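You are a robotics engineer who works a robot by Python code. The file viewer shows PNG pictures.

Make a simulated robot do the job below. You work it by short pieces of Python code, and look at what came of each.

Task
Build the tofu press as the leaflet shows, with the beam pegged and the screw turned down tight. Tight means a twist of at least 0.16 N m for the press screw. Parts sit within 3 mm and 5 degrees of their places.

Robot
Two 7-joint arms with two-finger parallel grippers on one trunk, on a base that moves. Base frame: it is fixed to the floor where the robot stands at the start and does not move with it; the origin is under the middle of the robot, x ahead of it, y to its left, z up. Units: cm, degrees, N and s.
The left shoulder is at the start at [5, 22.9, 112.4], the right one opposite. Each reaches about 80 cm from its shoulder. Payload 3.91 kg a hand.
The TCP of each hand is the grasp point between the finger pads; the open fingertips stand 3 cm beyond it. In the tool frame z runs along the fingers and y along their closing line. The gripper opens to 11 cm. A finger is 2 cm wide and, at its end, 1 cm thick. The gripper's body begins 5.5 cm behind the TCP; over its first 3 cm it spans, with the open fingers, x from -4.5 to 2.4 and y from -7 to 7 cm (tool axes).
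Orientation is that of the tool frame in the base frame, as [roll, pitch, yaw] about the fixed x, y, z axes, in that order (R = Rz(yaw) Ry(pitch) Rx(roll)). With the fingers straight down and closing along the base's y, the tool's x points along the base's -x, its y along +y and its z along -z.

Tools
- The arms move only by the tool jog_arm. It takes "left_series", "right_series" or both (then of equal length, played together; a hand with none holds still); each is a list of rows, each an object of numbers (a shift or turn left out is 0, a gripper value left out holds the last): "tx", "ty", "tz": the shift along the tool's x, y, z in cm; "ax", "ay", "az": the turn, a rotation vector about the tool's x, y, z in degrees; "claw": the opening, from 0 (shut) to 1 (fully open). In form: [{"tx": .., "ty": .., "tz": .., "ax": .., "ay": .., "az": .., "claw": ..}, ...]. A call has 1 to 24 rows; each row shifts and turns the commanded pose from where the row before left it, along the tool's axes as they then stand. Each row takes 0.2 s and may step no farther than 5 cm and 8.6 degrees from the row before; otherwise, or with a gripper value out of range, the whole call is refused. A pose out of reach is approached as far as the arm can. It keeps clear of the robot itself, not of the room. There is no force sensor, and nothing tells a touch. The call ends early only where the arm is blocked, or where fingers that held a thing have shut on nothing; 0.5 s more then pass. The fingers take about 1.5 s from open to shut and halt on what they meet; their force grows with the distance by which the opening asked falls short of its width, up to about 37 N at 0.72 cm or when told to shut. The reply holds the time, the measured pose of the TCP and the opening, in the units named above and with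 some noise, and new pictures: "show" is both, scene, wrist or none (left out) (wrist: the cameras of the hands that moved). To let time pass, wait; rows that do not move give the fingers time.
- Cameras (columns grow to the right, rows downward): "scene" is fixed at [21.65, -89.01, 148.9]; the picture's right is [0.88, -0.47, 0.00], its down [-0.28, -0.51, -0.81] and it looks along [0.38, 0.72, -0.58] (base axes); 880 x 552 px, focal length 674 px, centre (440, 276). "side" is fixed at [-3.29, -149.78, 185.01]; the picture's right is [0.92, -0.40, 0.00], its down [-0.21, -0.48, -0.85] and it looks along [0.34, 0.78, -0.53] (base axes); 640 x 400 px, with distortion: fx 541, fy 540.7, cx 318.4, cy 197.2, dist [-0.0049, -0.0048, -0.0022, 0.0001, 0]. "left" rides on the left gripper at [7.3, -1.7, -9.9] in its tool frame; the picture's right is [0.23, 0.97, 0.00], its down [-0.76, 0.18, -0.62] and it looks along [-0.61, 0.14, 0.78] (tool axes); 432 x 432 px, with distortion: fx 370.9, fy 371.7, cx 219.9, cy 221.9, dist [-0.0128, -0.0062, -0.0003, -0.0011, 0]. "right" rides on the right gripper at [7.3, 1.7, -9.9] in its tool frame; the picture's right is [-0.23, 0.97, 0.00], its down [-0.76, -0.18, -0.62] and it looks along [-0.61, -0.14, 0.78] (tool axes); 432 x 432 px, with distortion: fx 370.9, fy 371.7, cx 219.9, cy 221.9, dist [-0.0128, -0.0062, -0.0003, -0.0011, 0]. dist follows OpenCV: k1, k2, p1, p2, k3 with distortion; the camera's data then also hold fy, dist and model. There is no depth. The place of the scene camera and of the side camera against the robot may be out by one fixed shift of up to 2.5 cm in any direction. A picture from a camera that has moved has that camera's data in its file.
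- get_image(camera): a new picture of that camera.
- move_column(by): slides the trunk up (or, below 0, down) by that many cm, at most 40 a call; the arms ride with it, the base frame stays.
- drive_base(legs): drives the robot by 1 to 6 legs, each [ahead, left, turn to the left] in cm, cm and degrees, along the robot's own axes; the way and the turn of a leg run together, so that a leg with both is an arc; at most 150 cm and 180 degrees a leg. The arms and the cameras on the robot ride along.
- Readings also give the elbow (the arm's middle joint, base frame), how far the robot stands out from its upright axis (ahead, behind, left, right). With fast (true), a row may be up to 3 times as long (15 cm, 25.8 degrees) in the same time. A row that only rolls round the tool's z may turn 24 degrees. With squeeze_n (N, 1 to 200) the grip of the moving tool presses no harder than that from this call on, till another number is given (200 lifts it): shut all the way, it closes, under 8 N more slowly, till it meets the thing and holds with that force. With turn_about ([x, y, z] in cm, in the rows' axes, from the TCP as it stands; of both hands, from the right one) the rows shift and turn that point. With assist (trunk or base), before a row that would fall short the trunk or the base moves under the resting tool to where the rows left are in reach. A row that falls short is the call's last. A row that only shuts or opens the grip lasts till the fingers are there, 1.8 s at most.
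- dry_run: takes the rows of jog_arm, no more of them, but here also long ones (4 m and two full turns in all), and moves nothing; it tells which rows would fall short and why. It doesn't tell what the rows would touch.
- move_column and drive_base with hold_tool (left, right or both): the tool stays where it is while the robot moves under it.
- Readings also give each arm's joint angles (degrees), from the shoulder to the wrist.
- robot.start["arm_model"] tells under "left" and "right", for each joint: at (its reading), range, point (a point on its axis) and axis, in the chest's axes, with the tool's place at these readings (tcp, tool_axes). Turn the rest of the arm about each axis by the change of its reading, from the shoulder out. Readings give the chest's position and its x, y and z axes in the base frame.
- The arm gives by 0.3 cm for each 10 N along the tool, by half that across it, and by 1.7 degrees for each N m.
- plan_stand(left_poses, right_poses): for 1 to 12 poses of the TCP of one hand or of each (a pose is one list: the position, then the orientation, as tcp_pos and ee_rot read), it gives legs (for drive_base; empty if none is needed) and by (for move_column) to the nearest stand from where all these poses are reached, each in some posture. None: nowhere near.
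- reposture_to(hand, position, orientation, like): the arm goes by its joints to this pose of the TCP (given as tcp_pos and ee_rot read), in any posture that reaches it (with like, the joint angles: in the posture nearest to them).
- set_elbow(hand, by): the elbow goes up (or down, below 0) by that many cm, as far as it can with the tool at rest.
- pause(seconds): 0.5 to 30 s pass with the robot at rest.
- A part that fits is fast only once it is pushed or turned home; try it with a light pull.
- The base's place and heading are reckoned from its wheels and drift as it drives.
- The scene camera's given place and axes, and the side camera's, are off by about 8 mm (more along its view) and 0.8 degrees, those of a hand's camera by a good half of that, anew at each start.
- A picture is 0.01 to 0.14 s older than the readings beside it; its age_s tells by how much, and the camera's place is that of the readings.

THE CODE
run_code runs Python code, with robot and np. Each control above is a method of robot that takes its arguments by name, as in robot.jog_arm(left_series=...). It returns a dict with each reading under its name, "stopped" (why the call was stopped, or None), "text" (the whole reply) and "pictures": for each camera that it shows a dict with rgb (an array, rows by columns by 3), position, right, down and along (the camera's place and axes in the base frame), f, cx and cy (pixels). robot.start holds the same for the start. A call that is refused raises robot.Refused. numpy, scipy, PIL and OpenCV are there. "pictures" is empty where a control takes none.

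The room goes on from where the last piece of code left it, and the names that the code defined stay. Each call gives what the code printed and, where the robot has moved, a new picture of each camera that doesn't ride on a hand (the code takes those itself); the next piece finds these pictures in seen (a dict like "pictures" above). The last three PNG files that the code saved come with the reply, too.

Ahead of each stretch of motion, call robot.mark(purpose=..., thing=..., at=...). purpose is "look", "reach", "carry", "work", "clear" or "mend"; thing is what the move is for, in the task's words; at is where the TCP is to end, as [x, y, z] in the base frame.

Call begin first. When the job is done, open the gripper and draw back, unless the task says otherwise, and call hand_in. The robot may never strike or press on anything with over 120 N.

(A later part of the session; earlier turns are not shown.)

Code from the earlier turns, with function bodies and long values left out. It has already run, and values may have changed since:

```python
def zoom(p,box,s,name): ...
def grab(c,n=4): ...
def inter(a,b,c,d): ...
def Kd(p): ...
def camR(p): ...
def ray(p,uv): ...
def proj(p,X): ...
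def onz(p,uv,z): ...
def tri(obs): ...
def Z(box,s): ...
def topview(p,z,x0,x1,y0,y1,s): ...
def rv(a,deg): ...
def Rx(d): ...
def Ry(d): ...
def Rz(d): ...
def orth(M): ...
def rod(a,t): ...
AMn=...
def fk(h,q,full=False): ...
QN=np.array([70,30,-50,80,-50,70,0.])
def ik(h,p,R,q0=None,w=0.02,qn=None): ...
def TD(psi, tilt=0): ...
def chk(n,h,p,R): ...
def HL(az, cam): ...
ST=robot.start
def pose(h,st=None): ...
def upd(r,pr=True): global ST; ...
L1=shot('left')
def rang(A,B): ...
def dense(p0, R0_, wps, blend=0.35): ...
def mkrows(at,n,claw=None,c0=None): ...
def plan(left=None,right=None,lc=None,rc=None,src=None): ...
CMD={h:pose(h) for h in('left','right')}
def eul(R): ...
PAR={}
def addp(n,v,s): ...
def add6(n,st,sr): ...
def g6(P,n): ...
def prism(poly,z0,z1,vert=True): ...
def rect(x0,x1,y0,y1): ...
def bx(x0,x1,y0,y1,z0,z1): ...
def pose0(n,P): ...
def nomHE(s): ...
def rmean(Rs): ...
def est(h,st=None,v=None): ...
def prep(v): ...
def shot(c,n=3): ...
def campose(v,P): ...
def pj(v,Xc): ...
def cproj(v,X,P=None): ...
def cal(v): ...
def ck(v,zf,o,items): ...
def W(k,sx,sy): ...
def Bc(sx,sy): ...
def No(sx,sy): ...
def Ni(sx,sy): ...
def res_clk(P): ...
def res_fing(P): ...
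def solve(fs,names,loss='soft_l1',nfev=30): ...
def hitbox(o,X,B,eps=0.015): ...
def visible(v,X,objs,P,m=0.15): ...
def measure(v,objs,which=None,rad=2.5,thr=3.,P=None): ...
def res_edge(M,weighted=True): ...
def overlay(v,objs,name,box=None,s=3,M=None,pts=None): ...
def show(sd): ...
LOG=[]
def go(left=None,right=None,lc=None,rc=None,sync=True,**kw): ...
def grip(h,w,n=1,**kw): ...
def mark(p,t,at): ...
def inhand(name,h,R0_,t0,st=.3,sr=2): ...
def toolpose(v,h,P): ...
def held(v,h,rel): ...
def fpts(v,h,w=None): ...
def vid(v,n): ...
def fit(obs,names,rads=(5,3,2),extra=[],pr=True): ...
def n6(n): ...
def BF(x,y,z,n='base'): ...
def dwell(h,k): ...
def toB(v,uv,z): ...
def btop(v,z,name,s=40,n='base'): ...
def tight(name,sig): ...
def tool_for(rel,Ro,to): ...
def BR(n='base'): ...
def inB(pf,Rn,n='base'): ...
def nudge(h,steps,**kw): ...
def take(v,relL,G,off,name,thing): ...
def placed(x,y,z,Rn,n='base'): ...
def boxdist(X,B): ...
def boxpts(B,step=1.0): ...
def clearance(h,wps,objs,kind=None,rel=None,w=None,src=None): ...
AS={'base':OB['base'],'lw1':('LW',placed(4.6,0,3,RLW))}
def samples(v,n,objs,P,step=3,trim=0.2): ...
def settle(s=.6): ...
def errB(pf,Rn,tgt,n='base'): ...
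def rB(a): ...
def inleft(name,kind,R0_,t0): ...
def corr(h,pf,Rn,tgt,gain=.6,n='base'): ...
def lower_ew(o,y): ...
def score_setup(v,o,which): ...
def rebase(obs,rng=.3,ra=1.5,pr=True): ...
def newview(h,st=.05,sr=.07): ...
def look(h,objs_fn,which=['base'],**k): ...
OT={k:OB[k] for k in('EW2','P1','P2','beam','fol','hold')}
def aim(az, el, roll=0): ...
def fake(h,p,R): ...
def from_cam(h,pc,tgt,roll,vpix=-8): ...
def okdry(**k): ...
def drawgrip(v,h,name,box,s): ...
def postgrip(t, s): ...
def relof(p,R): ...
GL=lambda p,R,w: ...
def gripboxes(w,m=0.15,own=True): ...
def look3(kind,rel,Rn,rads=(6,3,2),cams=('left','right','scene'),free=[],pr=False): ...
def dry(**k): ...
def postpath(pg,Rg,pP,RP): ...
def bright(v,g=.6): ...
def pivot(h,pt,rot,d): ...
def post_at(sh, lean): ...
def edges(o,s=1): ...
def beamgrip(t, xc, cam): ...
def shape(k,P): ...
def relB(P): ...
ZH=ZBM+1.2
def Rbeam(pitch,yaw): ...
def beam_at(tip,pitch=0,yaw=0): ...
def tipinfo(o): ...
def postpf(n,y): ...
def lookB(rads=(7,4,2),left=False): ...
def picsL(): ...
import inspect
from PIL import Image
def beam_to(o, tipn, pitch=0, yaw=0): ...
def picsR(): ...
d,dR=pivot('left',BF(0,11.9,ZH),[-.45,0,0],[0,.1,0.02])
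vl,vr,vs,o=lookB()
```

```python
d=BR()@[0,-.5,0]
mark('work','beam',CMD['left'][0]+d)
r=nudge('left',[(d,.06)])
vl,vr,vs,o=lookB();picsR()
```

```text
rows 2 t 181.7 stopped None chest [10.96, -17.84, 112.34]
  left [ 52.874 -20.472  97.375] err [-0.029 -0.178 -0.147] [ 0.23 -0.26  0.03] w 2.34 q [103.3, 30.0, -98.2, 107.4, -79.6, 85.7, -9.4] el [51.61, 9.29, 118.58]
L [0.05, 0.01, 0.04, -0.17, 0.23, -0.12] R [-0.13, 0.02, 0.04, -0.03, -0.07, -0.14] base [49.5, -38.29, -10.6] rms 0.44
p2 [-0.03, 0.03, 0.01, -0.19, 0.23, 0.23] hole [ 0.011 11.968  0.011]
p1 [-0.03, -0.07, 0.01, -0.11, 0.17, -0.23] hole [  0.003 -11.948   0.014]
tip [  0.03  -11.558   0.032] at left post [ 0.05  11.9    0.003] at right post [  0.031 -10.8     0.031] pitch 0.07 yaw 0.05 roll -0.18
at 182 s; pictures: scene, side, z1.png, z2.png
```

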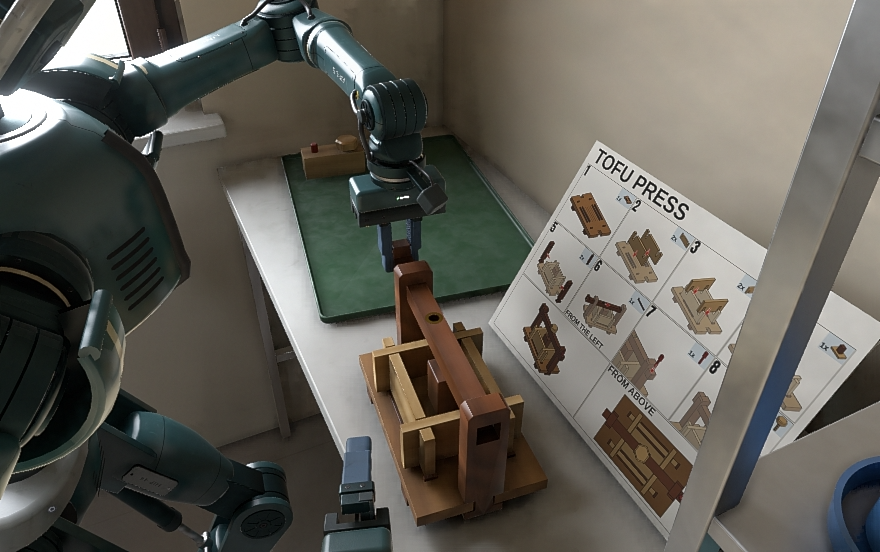

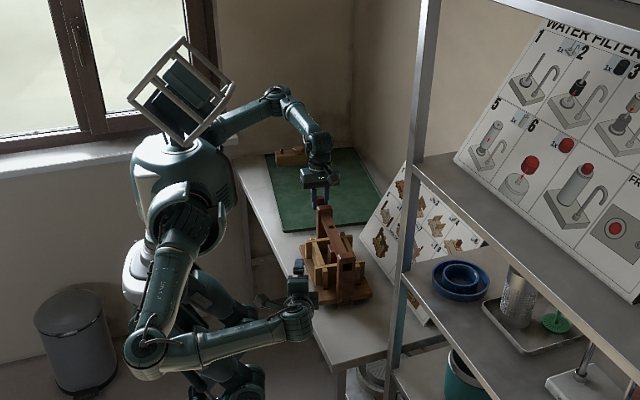

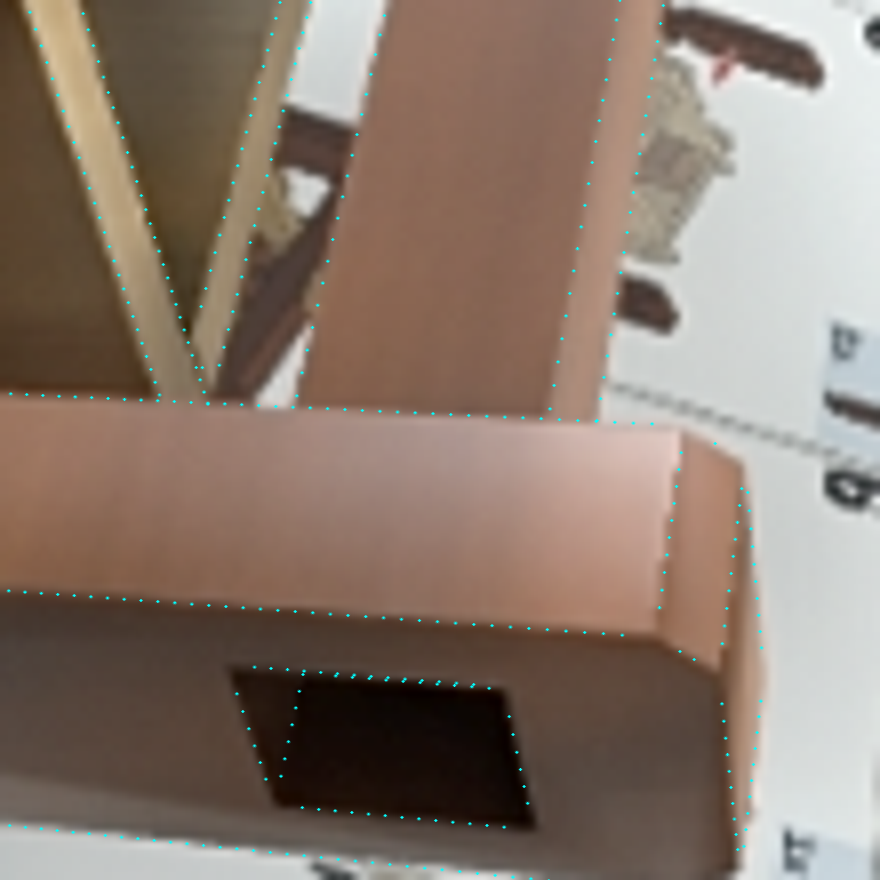

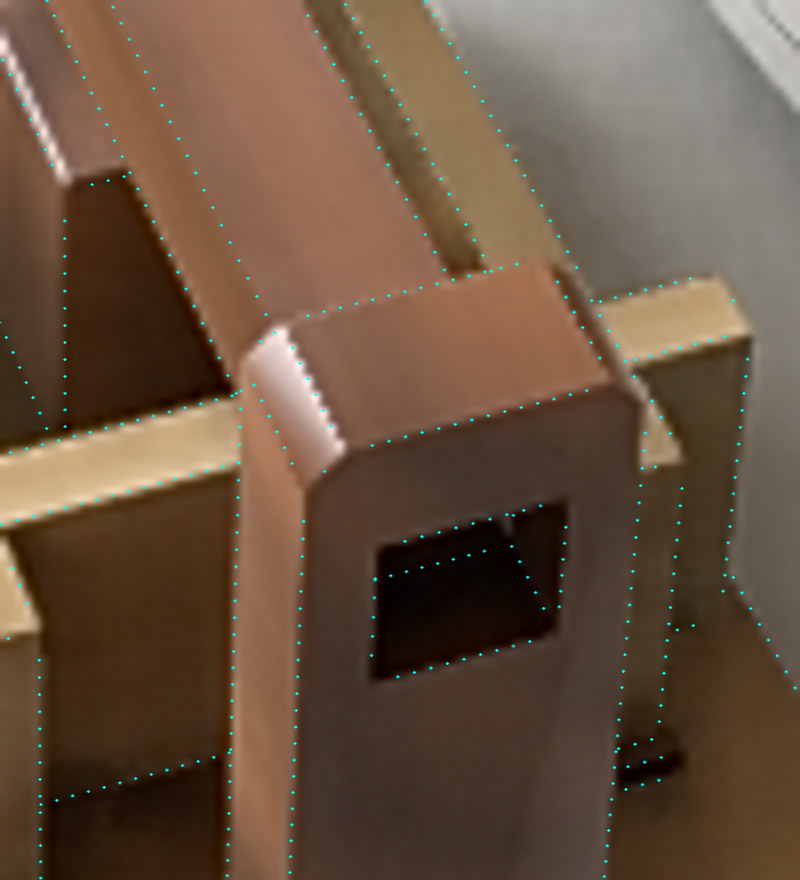

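```python
d=BR()@[0,-4.0,0]
mark('work','beam',CMD['left'][0]+d)
r=nudge('left',[(d*.85,.17),(d*.15,.06)])
vl,vr,vs,o=lookB()
overlay(bright(vr,.8),o,'z1.png',(200,0,432,310),3);overlay(bright(vs,.8),o,'z2.png',(360,220,560,500),3)
Image.fromarray(vl['rgb']).resize((864,864)).save('z3.png')
```

```text
rows 7 t 183.4 stopped None chest [10.95, -17.75, 112.55]
  left [ 52.16  -24.23   97.426] err [-0.008 -0.005 -0.096] [ 0.2  -0.24  0.14] w 2.34 q [103.3, 22.8, -98.4, 102.9, -78.8, 84.7, -6.8] el [51.85, 5.59, 118.98]
L [0.05, -0.03, -0.06, -0.34, 0.11, -0.28] R [-0.11, -0.02, 0.01, -0.1, -0.1, -0.1] base [49.51, -38.29, -10.57] rms 0.46
p2 [-0.04, 0.02, 0.0, -0.28, 0.18, 0.41] hole [-0.012 11.973  0.005]
p1 [-0.03, -0.27, 0.01, -0.27, 0.15, -0.53] hole [ -0.003 -12.124   0.009]
tip [ -0.055 -15.441   0.053] at left post [ 0.001 11.9   -0.05 ] at right post [ -0.045 -10.8     0.036] pitch 0.22 yaw 0.12 roll -0.02
at 183 s; pictures: scene, side, z1.png, z2.png, z3.png
```

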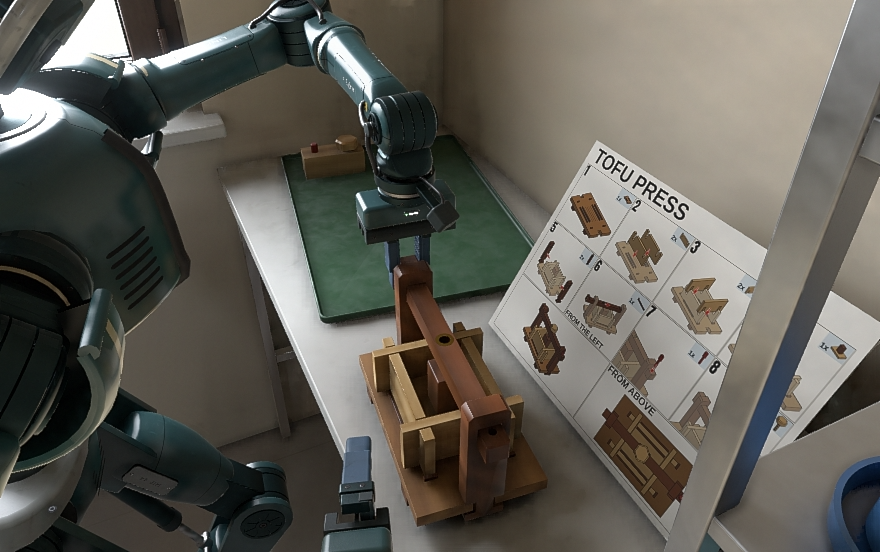

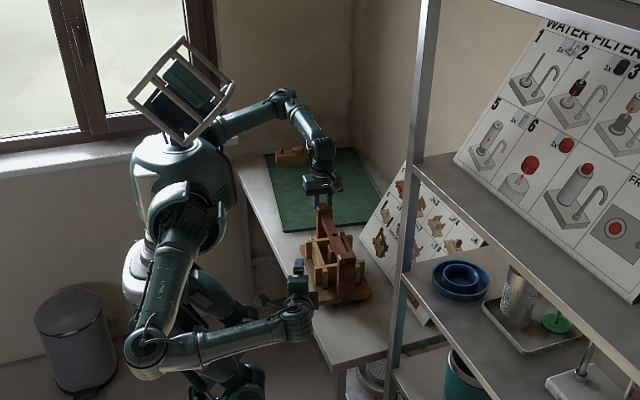

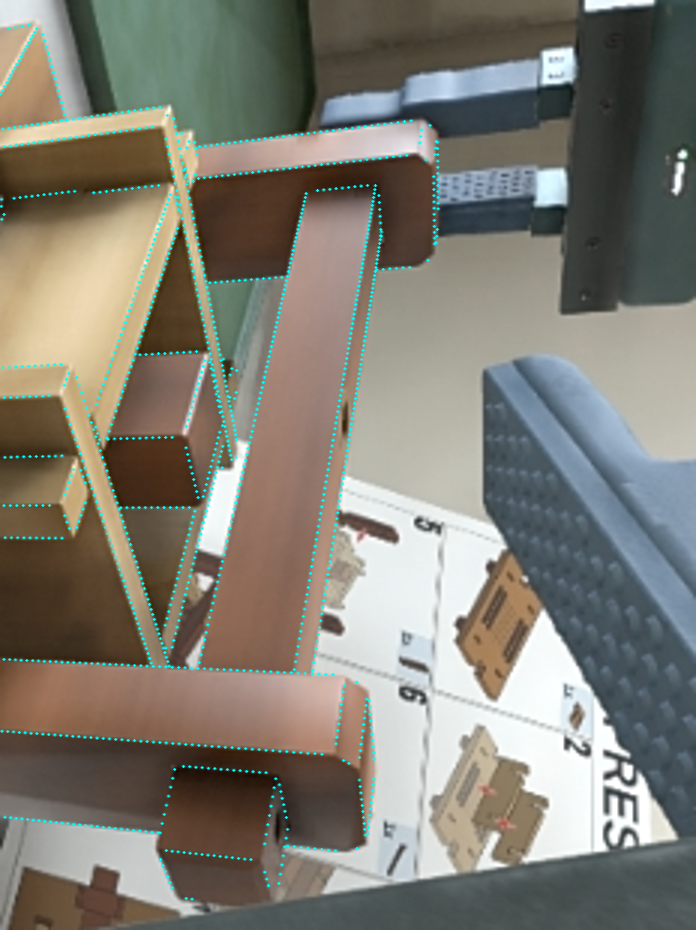

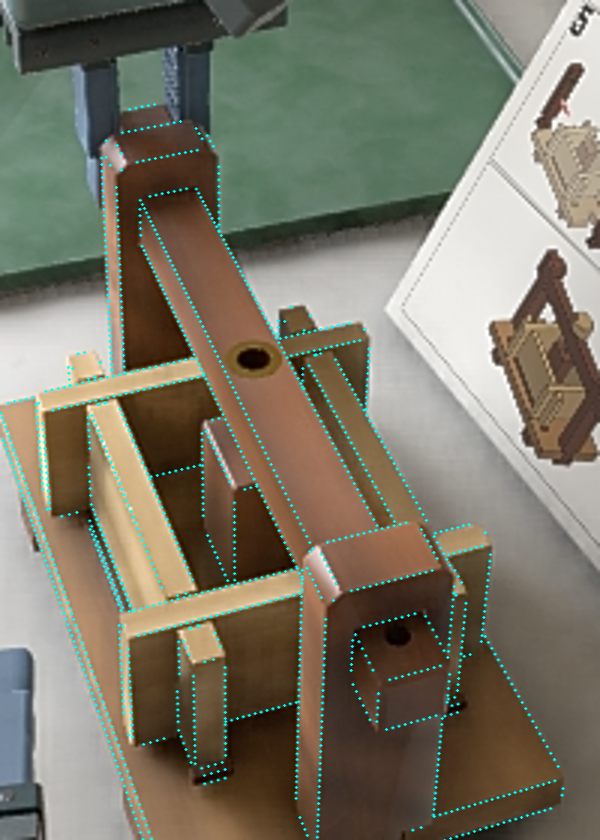

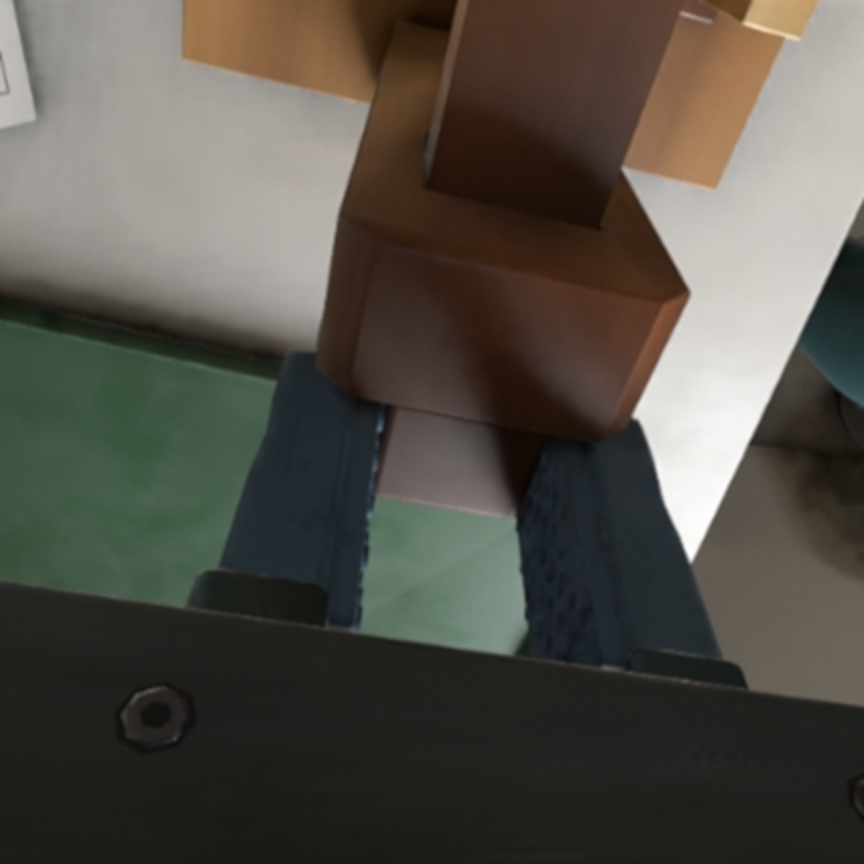

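```python
p,R=est('right');print(p,R,ST['right_joint angles'],ST['right_elbow'])
print(BR().T@R, BR().T@(p-BF(0,0,0)))
overlay(bright(vs,.8),o,'z1.png',(430,440,550,540),8)
print({k:round(v,2) for k,v in PAR.items() if '_' not in k})
```

```text
[ 32.353 -54.979  96.615] [[-0.918  0.1    0.384]
 [ 0.395  0.3    0.868]
 [-0.028  0.949 -0.315]] [139.3, 117.5, -142.6, 116.9, -41.4, 74.5, -172.6] [-4.5, -66.22, 101.33]
[[-0.975  0.043  0.218]
 [ 0.22   0.314  0.924]
 [-0.028  0.949 -0.315]] [-13.802 -19.554  11.45 ]
{'zt': 82.39, 'zb': 85.17, 'LL': 17.01, 'EL': 14.01, 'WH': 6.01, 'WT': 1.16, 'Ls1': 5.46, 'Ls2': 6.76, 'Es1': 3.96, 'Es2': 5.24, 'sd': 3.04, 'bw': 14.99, 'bl': 25.98, 'bt': 1.62, 'nw': 2.09, 'nd': 2.19, 'pw': 4.39, 'pl': 16.1, 'pt': 2.18, 'pf': 1.16, 'pn': 2.78, 'pnw': 2.01, 'ph1': 11.79, 'ph2': 14.26, 'phw': 2.47, 'pch': 0.48, 'Bw': 2.41, 'Bh': 2.39, 'Bt': 15.51, 'Bs': 13.12, 'Be': 14.93, 'BH': 4.06, 'Bp': 13.9, 'fx': 6.8, 'fy': 10.67, 'ft': 1.37, 'gx': 2.95, 'gy': 3.95, 'gh': 7.1, 'hx': 12.04, 'hy': 5.05, 'hz': 4.61, 'r1': 3.6, 'r2': 5.6, 'rw': 0.29, 'rh': 0.49, 'rl': 5.0, 'sx': 4.61, 'sw': 0.8, 'sy': 8.69, 'st': 0.33, 'sh': 0.4, 'fa': 0.97, 'fz': 2.92, 'fo': 0.08, 'heL0': -0.57, 'heL1': -0.01, 'heL2': 0.93, 'heL3': 0.44, 'heL4': -0.31, 'heL5': -0.16, 'heR0': 0.3, 'heR1': 0.17, 'heR2': 0.01, 'heR3': 0.2, 'heR4': -0.13, 'heR5': 0.24, 'scene0': -0.14, 'scene1': 1.99, 'scene2': -2.34, 'scene3': -0.44, 'scene4': 0.9, 'scene5': 0.65, 'side0': -0.59, 'side1': 0.51, 'side2': -0.08, 'side3': 0.28, 'side4': 0.03, 'side5': 0.12, 'drift0': 0.03, 'drift1': 0.15, 'drift2': 0.0, 'drift3': -0.0, 'drift4': 0.0, 'drift5': -0.08, 'dx': 1.2, 'dy': 4.81, 'wc': 0.15, 'rg': 0.7, 'dw': 0.1, 'BW': 2.3}
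at 183 s; pictures: z1.png
```

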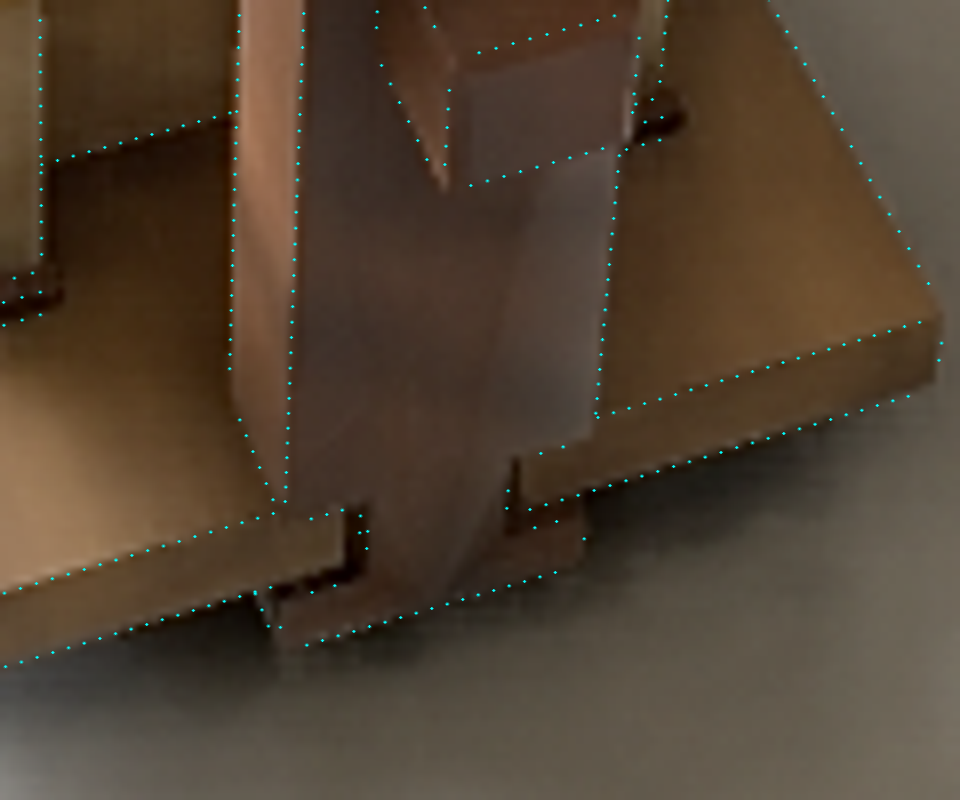

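```python
for h,old,e0,tg,e1,sy in LOG:
    if h=='right': print((BR().T@(tg[0]-BF(0,0,0))).round(1),'z',(BR().T@tg[1][:,2]).round(2),'x',(BR().T@tg[1][:,0]).round(2))
for hd in (90,75,60,45):
  for tl in (60,45):
    Rp=BR()@TD(180+hd,tl);pp=BF(0,-13.5,1)-3*Rp[:,2]
    chk(f'{hd} {tl}','right',pp,Rp);print('   wrist',(pp-24*Rp[:,2]).round(0))
```

```text
[-1.1 17.8 15.5] z [-0.    0.71 -0.71] x [-1. -0. -0.]
[4.4 2.3 6.9] z [ 0.  0. -1.] x [-0.  1.  0.]
[4.5 2.3 5.4] z [-0.   -0.01 -1.  ] x [-0.    1.   -0.01]
[4.4 2.2 6. ] z [-0.   -0.01 -1.  ] x [-0.    1.   -0.01]
[4.3 2.2 5.7] z [-0.   -0.01 -1.  ] x [-0.    1.   -0.01]
[4.4 2.2 5.7] z [-0.   -0.01 -1.  ] x [-0.    1.   -0.01]
[4.3 2.2 5.3] z [-0.   -0.01 -1.  ] x [-0.    1.   -0.01]
[-1.  11.6 21.6] z [-0.01  0.71 -0.71] x [-1.   -0.01  0.  ]
[-0.9 17.5 15.3] z [-0.01  0.71 -0.7 ] x [-1.   -0.01 -0.  ]
[-4.7  2.2  6.6] z [-0.  0. -1.] x [-0.  1.  0.]
[-4.7  2.2  6.1] z [ 0. -0. -1.] x [-0.  1. -0.]
[-4.6  2.2  6.1] z [ 0. -0. -1.] x [-0.  1. -0.]
[-4.6  2.2  5.7] z [ 0. -0. -1.] x [-0.  1. -0.]
[-1.  11.6 21.6] z [-0.01  0.71 -0.71] x [-1.   -0.01  0.  ]
[-1.1 17.7 15.8] z [-0.01  0.71 -0.71] x [-1.   -0.02 -0.  ]
[-2.4 -6.4 12.3] z [ 0.  0. -1.] x [-1. -0. -0.]
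[-2.3 -6.3  8.3] z [-0.  0. -1.] x [-1. -0.  0.]
[-2.3 -6.3  5.5] z [-0.  0. -1.] x [-1. -0.  0.]
[-2.3 -6.4  5.2] z [-0.  0. -1.] x [-1. -0.  0.]
[-2.3 -6.4  5.7] z [-0.  0. -1.] x [-1. -0.  0.]
[-1.  11.6 21.6] z [-0.01  0.71 -0.71] x [-1.   -0.01  0.  ]
[-1.  17.4 15.7] z [-0.01  0.71 -0.7 ] x [-1.   -0.01  0.01]
[-2.3  5.9 12. ] z [-0.  0. -1.] x [-1.  0.  0.]
[-2.5  5.9 11.5] z [-0. -0. -1.] x [-1.  0.  0.]
[-2.5  5.9  7.9] z [-0. -0. -1.] x [-1.  0.  0.]
[-2.5  5.9  4.9] z [-0. -0. -1.] x [-1.  0.  0.]
[-2.5  5.9  5.3] z [-0. -0. -1.] x [-1.  0.  0.]
[-13.1 -20.8  11.4] z [ 0.34  0.88 -0.32] x [-0.94  0.35 -0.03]
[-13.9 -19.7  11.5] z [ 0.22  0.92 -0.31] x [-0.98  0.22 -0.03]
90 60      r [ 36.  60. -43.  87. -53.  78. -87.] err 0.00 elbow [ 14. -69. 100.]
   wrist [ 43. -75. 100.]
90 45      r [ 40.  61. -43.  95. -69.  78. -74.] err 0.00 elbow [ 14. -70. 101.]
   wrist [ 44. -70. 105.]
75 60      r [ 27.  69. -40.  99. -51.  58. -80.] err 0.00 elbow [  9. -70. 102.]
   wrist [ 37. -73. 100.]
75 45      r [ 33.  68. -40. 105. -71.  64. -61.] err 0.00 elbow [ 11. -71. 102.]
   wrist [ 39. -69. 105.]
60 60      r [ 21.  78. -42. 110. -49.  36. -73.] err 0.00 elbow [  6. -71. 106.]
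   wrist [ 32. -69. 100.]
60 45      r [ 28.  74. -41. 114. -78.  49. -43.] err 0.00 elbow [  8. -71. 105.]
   wrist [ 35. -66. 105.]
45 60      r [ 20.  83. -47. 120. -66.  14. -49.] err 0.00 elbow [  5. -71. 108.]
   wrist [ 28. -65. 100.]
45 45      r [ 26.  78. -43. 123. -97.  38. -14.] err 0.00 elbow [  7. -71. 106.]
   wrist [ 31. -62. 105.]
at 183 s; pictures: none, as the robot has not moved
```

```python
p0,R0r=est('right');ROBS=(p0.copy(),R0r.copy())
Rp=R0r@Rx(10)@Rz(15)
print((BR().T@Rp).round(2))
C=np.array([[a,b,3] for a in(-.8,.8) for b in(-.9,.9)])@(BR().T@Rp).T;c=C[np.argmax(C[:,1])];print(C.round(2))
pp=BF(*(np.array([0,-13.27-1.0,1.6])-c));print(pp)
pm=pp+BR()@[-1.5,-3,1.5]
AS2=dict(AS,beam=o['w'])
W=[(pm,Rp,.6),(pp,Rp,.4)]
clearance('right',W,AS2,w=0);clearance('right',W,AS2,w=6)
r=dry(right=W,rc=0)
```

```text
[[-0.92  0.33  0.21]
 [ 0.33  0.4   0.86]
 [ 0.2   0.86 -0.48]]
[[ 1.06  1.94 -2.36]
 [ 1.65  2.65 -0.81]
 [-0.41  2.48 -2.04]
 [ 0.18  3.19 -0.49]]
[ 46.127 -55.42   87.26 ]
clear right hand {'base': (1.88, 1.0), 'p1': (0.89, 1.0), 'beam': (3.84, 1.0)} lowest 84.46
clear right hand {'base': (2.76, 1.0), 'p1': (0.0, 0.97), 'beam': (1.87, 0.53)} lowest 82.16
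rows [8]
right hand would fall short: row 2, 3, 4, 5, 6, 7, 8 (row 2: joint 3, 7 at its end (1 is at the shoulder); short by 2.7 cm and 3.0 degrees; another posture of the arm reaches the last pose; with assist the robot looks for a place from which the rows are in reach)
at 183 s; pictures: scene, side
```

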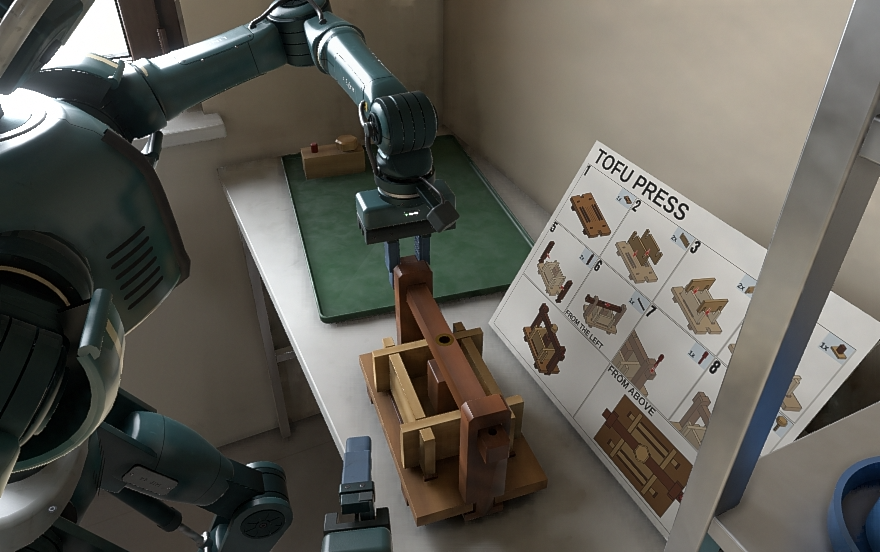

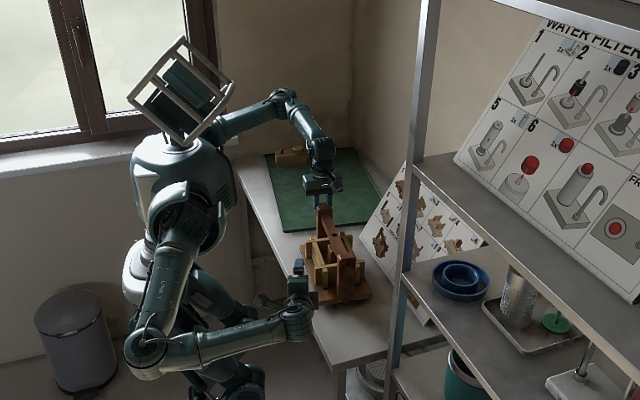

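```python
print(AMn['right']['rg'].T,QN)
q0=np.array(ST['right_joint angles'])
def pushpose(Rp,gap=1.0):
    C=np.array([[a,b,3] for a in(-.8,.8) for b in(-.9,.9)])@(BR().T@Rp).T;c=C[np.argmax(C[:,1])]
    return BF(*(np.array([0,-13.27-gap,1.6])-c))
for hd in (75,60,45):
  for pit in (27,):
    for roll in (-90,-60,-30,0):
        Rp=BR()@TD(180+hd,90-pit)@Rz(roll);pp=pushpose(Rp)
        q,e,el=ik('right',pp,Rp,q0,qn=q0)
        ok,tx=okdry(right=[(pp+BR()@[-1.5,-3,1.5],Rp,.6),(pp,Rp,.4)])
        print(hd,pit,roll,q.round(0),round(e,2),el.round(0),ok,tx[:130])
```

```text
[[ -66.  -23. -147.    2. -164. -115. -172.]
 [ 170.  147.  147.  144.  164.  115.  172.]] [ 70.  30. -50.  80. -50.  70.   0.]
75 27 -90 [  18.   63.  -26.   94.  -55.   66. -171.] 0.01 [  9. -69.  99.] False right hand would fall short: row 2, 3, 4, 5, 6, 7, 8 (row 2: joint 3, 7 at its end (1 is at the shoulder); short by 3.0 cm and 2.0
75 27 -60 [  93.   72. -126.   95.  -11.   49. -171.] 0.0 [ 13. -72. 112.] False right hand would fall short: row 3, 4, 5 (row 3: joint 3, 7 at its end (1 is at the shoulder); short by 2.2 cm and 5.0 degrees; an
75 27 -30 [  99.   70. -132.   94.   -7.   49. -142.] 0.0 [ 14. -72. 113.] True every row is in reach
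75 27 0 [  99.   70. -132.   94.   -7.   49. -113.] 0.0 [ 14. -72. 113.] True every row is in reach
60 27 -90 [  15.   76.  -36.  106.  -43.   39. -171.] 0.01 [  6. -71. 105.] False right hand would fall short: row 2, 3, 4, 5, 6, 7, 8 (row 2: joint 3, 7 at its end (1 is at the shoulder); short by 2.0 cm and 2.0
60 27 -60 [ 102.   79. -136.  107.   -5.   31. -171.] 0.0 [  9. -72. 113.] True every row is in reach
60 27 -30 [ 103.   78. -136.  106.   -6.   31. -139.] 0.0 [ 10. -72. 113.] True every row is in reach
60 27 0 [ 103.   78. -136.  106.   -5.   31. -110.] 0.0 [ 10. -72. 113.] True every row is in reach
45 27 -90 [  22.   85.  -52.  117.  -35.   14. -171.] 0.02 [  5. -72. 109.] False right hand would fall short: row 6, 8, 9 (row 6: joint 3, 7 at its end (1 is at the shoulder); short by 2.1 cm and 4.0 degrees; an
45 27 -60 [ 106.   84. -139.  117.   -5.   11. -165.] 0.0 [  7. -72. 112.] True every row is in reach
45 27 -30 [ 105.   84. -139.  117.   -1.   12. -140.] 0.0 [  7. -72. 112.] True every row is in reach
45 27 0 [ 104.   84. -139.  117.    3.   12. -115.] 0.0 [  7. -72. 112.] True every row is in reach
at 183 s; pictures: scene, side
```

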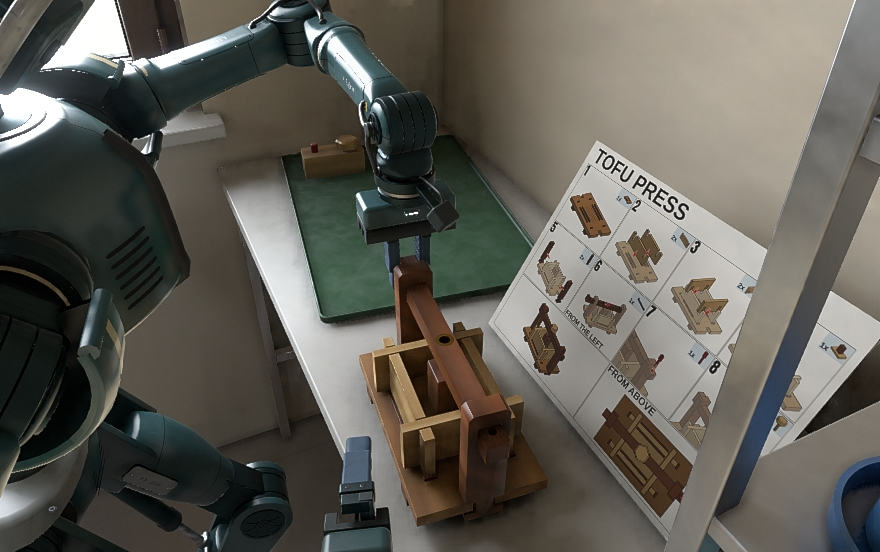

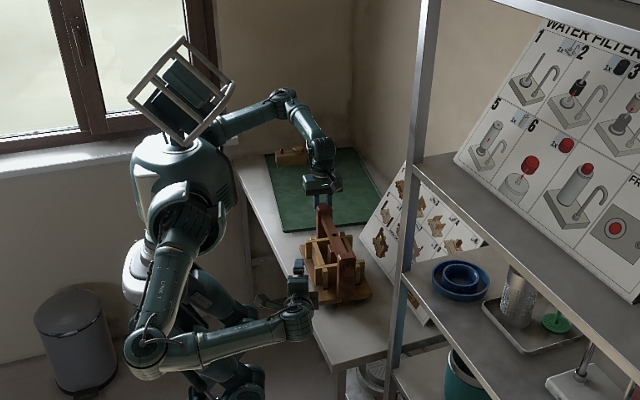

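```python
Rp=BR()@TD(180+68,63)@Rz(-40);pp=pushpose(Rp)
W=[(pp+BR()@[-2,-3,1.5],Rp,.65),(pp,Rp,.35)]
clearance('right',W,AS2,w=0);clearance('right',W[:1],AS2,w=6)
ok,tx=okdry(right=W);print(ok,tx)
if ok:
    mark('mend','right post',pp)
    r=go(right=W,rc=0)
    vr=newview('right',.2,.3);vs=newview('scene')
    ob=dict(AS2)
    M=fit([(vr,ob,list(AS)),(vs,ob,list(AS))],n6(vr['id'])+['base_x','base_y','base_a']+n6('p1'),rads=(9,5,2),pr=False)
    print([round(PAR[k],2) for k in n6(vr['id'])],[round(PAR[k],2) for k in n6('p1')])
    p,R=toolpose(vr,'right',PAR)
    print((np.array([[a,b,3] for a in(-.8,.8) for b in(-.9,.9)])@R.T+p-BF(0,0,0))@BR())
    overlay(bright(vr,.8),ob,'z1.png',(0,0,432,432),2)
```

```text
clear right hand {'base': (2.13, 1.0), 'p1': (0.9, 1.0)} lowest 85.45
clear right hand {'p1': (3.29, 0.7), 'beam': (1.43, 0.75)} lowest 85.23
True every row is in reach
rows 14 t 186.7 stopped None chest [10.9, -17.77, 112.3]
  right [ 46.505 -55.046  87.933] err [ 0.048  0.186 -0.163] [-0.06 -0.17  0.46] w 0.01 q [90.9, 75.2, -120.8, 99.3, -13.4, 41.5, -145.3] el [11.59, -72.25, 111.3]
[-0.03, -0.16, 0.03, 0.17, -0.2, -0.12] [-0.02, -0.29, 0.01, -0.32, 0.04, -0.86]
[[  0.808 -15.15    0.437]
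 [  2.277 -15.175   1.477]
 [  0.052 -14.255   1.526]
 [  1.521 -14.28    2.566]]
at 187 s; pictures: scene, side, z1.png
```

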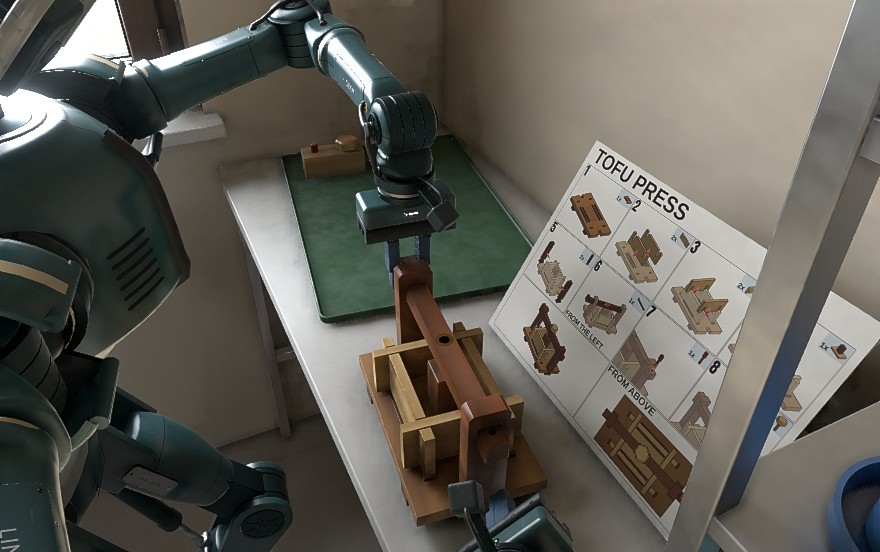

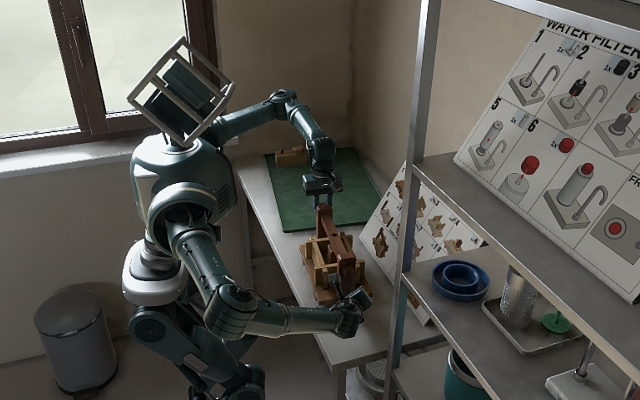

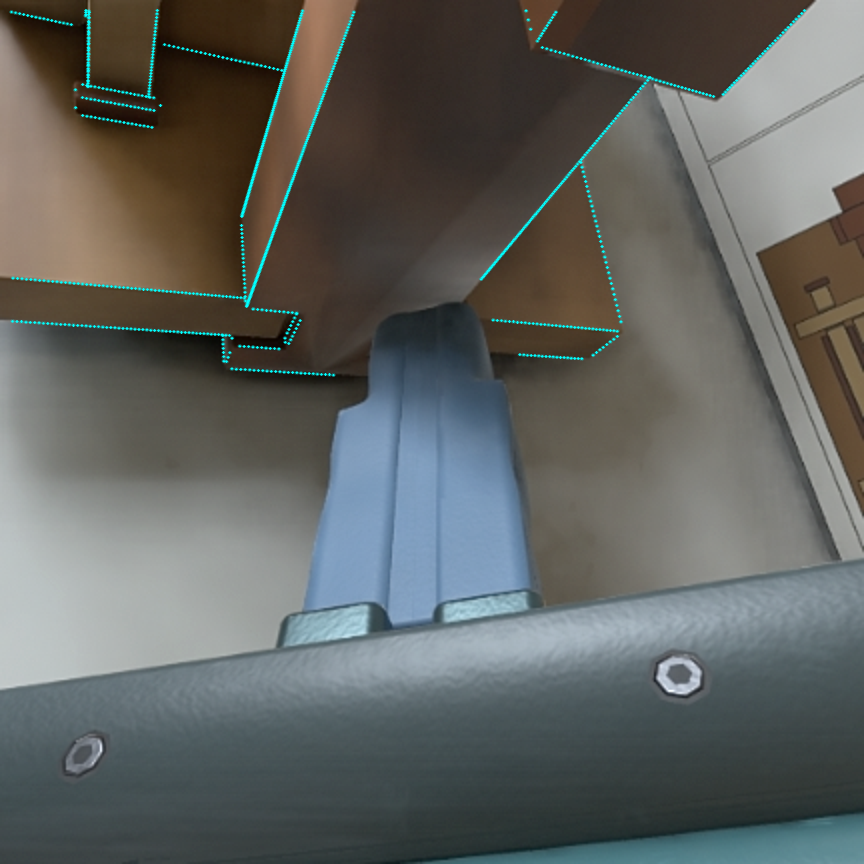

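```python
mark('mend','right post',CMD['right'][0]+BR()@[-.6,1.3,-.6])
r=nudge('right',[(BR()@[-.6,.7,-.6],.15),(BR()@[0,.6,0],.06)])
def lookP():
    vr=newview('right',.2,.3);vs=newview('scene');vl=newview('left',.15,.3)
    ob=dict(AS,w=('beam',held(vl,'left',relB)))
    for k in 'xya': addp('base_'+k,PAR['base_'+k],.5)
    M=fit([(vr,ob,list(ob)),(vs,ob,list(ob)),(vl,ob,list(AS))],n6(vr['id'])+n6(vl['id'])+['base_x','base_y','base_a']+n6('p1')+n6('p2'),rads=(9,5,2),pr=False)
    print([round(PAR[k],2) for k in n6(vr['id'])],'p1',[round(PAR[k],2) for k in n6('p1')],'p2',[round(PAR[k],2) for k in n6('p2')],[round(PAR['base_'+k],2) for k in 'xya'])
    p,R=toolpose(vr,'right',PAR);tipinfo(ob)
    print(((np.array([[a,b,3] for a in(.8,) for b in(-.9,.9)])@R.T+p-BF(0,0,0))@BR()).round(2))
    overlay(bright(vr,.8),ob,'z1.png',(0,0,432,432),2);overlay(bright(vl,.8),ob,'z2.png',(0,0,432,432),2);return vl,vr,vs,ob
vl,vr,vs,o=lookP()
```

```text
rows 4 t 187.9 stopped None chest [10.91, -17.78, 112.31]
  right [ 46.148 -53.985  87.357] err [ 0.043 -0.141 -0.14 ] [-0.04 -0.22  0.29] w 0.01 q [89.8, 75.2, -120.7, 101.4, -13.4, 39.0, -145.8] el [11.48, -72.04, 111.31]
[-0.02, -0.06, 0.06, 0.17, -0.16, -0.09] p1 [-0.03, -0.02, 0.03, -0.93, 0.11, -0.56] p2 [0.0, 0.05, 0.0, -0.24, -0.14, -0.17] [49.51, -38.29, -10.58]
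tip [ -0.048 -15.46    0.001] at left post [-0.009 11.9   -0.032] at right post [ -0.041 -10.8    -0.004] pitch 0.07 yaw 0.08 roll 0.18
[[ -0.53 -13.14   1.  ]
 [  0.94 -13.17   2.04]]
at 188 s; pictures: scene, side, z1.png, z2.png
```

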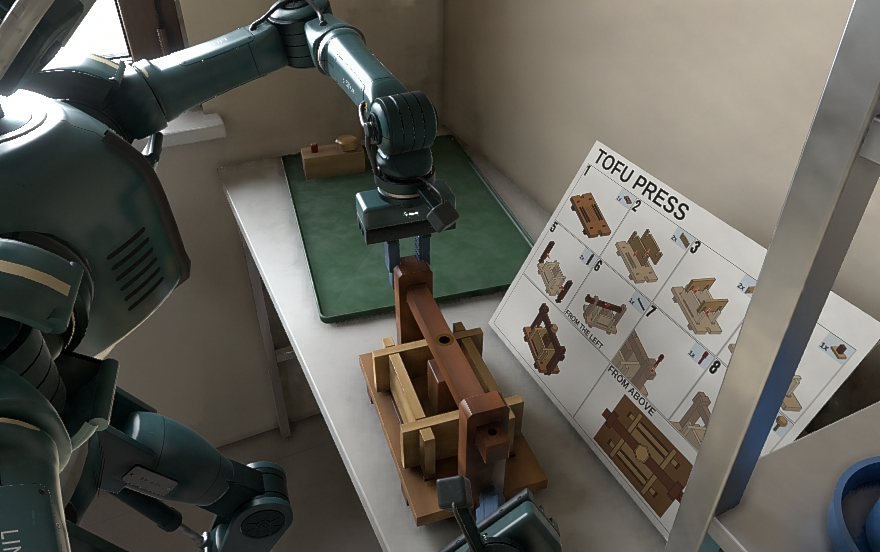

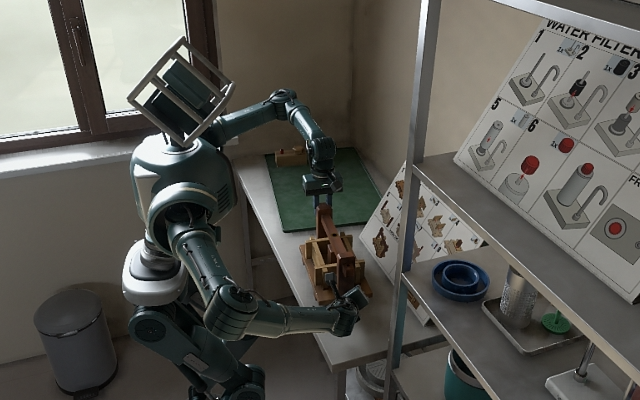

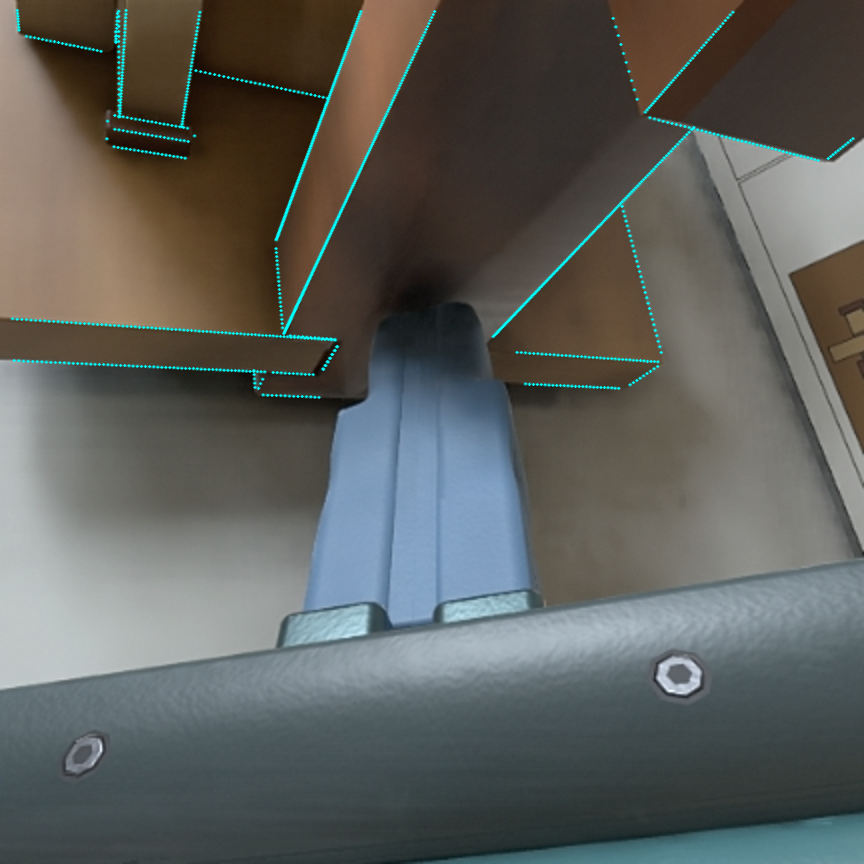

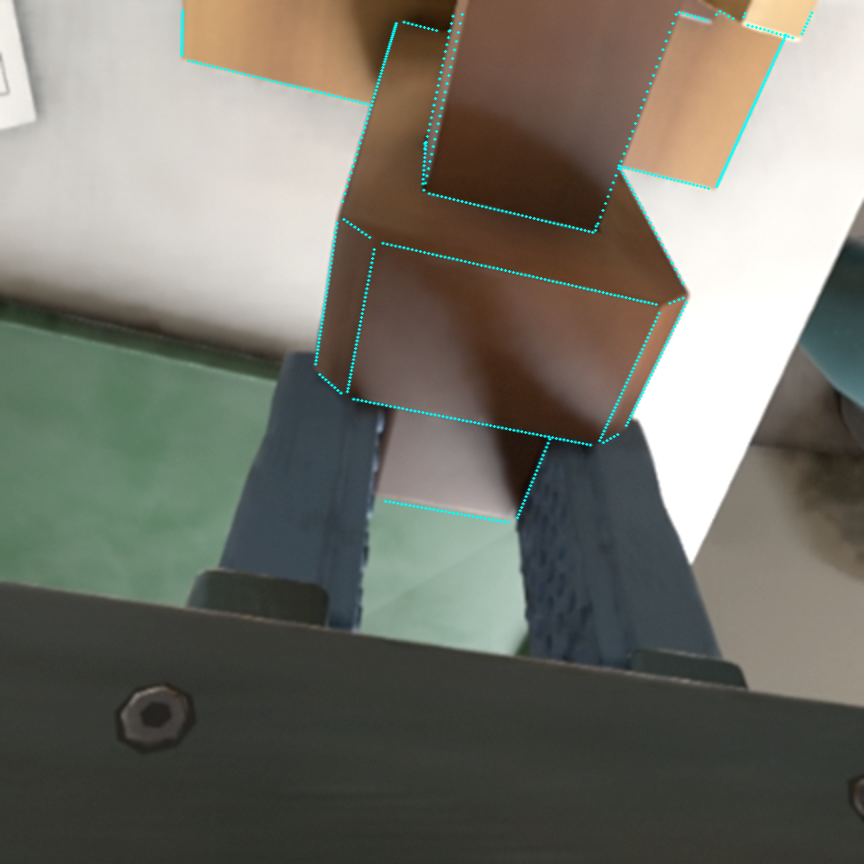

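```python
d=BR()@[0,-.14,0]
mark('work','beam',CMD['left'][0]+d)
r=nudge('left',[(d,.05)])
mark('clear','beam',CMD['left'][0])
r=grip('left',4.5)
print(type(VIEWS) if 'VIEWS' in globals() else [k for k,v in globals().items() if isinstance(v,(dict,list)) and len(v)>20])
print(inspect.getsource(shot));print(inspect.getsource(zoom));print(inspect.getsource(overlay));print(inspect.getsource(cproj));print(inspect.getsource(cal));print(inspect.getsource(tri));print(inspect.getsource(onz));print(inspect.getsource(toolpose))
```

```text
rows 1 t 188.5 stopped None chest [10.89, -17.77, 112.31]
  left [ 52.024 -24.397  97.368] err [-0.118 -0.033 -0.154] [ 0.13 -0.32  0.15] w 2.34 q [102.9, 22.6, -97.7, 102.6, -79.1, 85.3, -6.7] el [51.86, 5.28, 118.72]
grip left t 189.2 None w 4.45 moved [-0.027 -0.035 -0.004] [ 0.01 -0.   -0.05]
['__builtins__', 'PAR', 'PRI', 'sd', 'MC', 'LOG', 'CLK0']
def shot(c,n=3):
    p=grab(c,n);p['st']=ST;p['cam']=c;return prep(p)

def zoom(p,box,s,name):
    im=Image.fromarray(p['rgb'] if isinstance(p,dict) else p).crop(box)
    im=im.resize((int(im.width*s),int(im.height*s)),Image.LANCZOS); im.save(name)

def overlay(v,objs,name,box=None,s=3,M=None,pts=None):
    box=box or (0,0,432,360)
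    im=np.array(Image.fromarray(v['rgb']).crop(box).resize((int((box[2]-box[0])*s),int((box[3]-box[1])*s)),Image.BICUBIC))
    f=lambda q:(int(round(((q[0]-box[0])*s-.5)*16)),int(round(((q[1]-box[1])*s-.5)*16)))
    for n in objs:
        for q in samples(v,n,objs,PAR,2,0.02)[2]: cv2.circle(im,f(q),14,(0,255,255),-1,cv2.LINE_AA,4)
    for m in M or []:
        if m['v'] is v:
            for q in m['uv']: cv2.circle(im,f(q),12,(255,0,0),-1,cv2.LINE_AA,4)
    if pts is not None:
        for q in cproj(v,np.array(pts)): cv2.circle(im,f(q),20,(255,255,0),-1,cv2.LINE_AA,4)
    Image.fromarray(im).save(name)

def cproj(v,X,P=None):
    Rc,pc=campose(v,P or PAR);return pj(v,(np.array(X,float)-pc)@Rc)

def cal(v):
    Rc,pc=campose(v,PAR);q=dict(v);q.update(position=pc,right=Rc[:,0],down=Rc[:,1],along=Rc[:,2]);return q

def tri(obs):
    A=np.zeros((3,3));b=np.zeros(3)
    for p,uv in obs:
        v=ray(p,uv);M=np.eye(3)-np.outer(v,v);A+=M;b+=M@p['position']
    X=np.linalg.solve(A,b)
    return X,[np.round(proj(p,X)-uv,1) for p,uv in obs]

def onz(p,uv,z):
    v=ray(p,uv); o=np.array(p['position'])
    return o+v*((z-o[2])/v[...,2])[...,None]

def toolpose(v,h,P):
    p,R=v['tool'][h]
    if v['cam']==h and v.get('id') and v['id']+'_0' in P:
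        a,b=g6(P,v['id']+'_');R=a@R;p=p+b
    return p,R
at 189 s; pictures: scene, side
```

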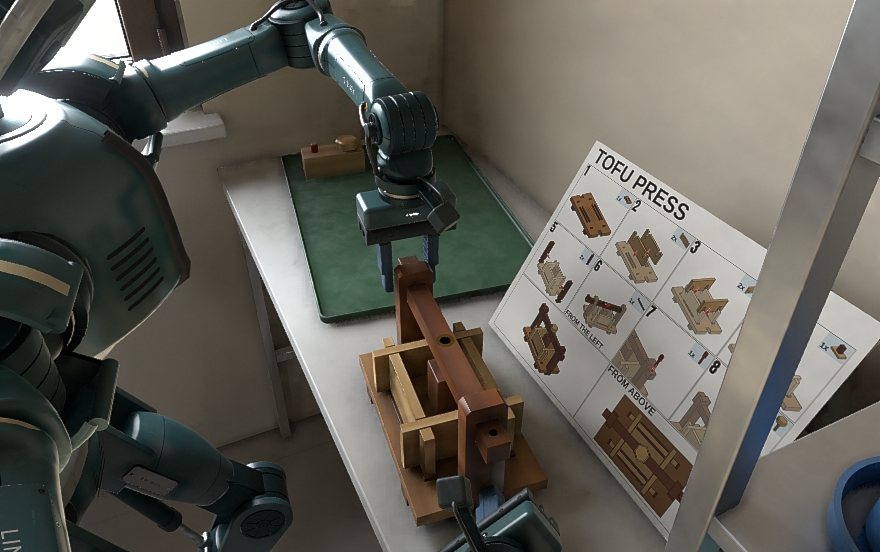

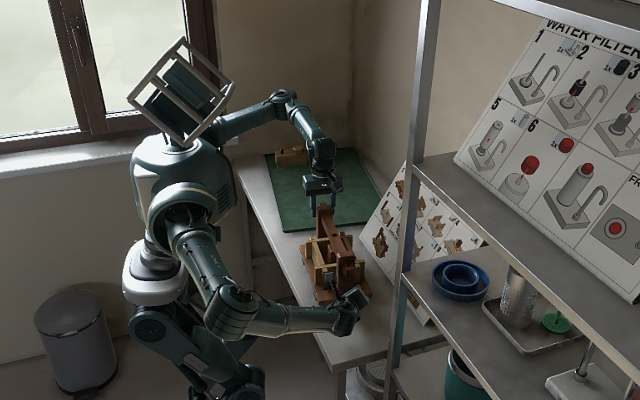

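```python
vs=shot('scene',8)
Xp=np.array([60.6,32.8,88.9]);Xk=np.array([66.5,31.5,89.4])
VV={k:v for k,v in globals().items() if isinstance(v,dict) and 'rgb' in v and 'cam' in v and 'tool' in v}
for k,v in VV.items():
    if v['cam'] in('left','right'):
        Rc,pc=campose(v,PAR);u=cproj(v,np.array([Xp,Xk]))
        if ((Xp-pc)@Rc)[2]>0 and ((u>0)&(u<432)).all(1).any(): print(k,v['cam'],u.round(0).tolist(),pc.round(0))
overlay(bright(vs,.7),OT,'z1.png',(290,120,380,190),10,pts=[Xp,Xk])
overlay(bright(L1,.7),OT,'z2.png',(300,50,432,200),6,pts=[Xp,Xk])
zoom(vs,(600,310,880,500),4,'z3.png')
```

```text
L0 left [[31.0, 309.0], [22.0, 343.0]] [ 25.  46. 114.]
L1 left [[395.0, 157.0], [365.0, 222.0]] [ 47.  20. 114.]
L29 left [[136.0, 388.0], [149.0, 318.0]] [ 80.  28. 106.]
L36 left [[21.0, 261.0], [43.0, 114.0]] [ 64.  26. 105.]
at 189 s; pictures: z1.png, z2.png, z3.png
```

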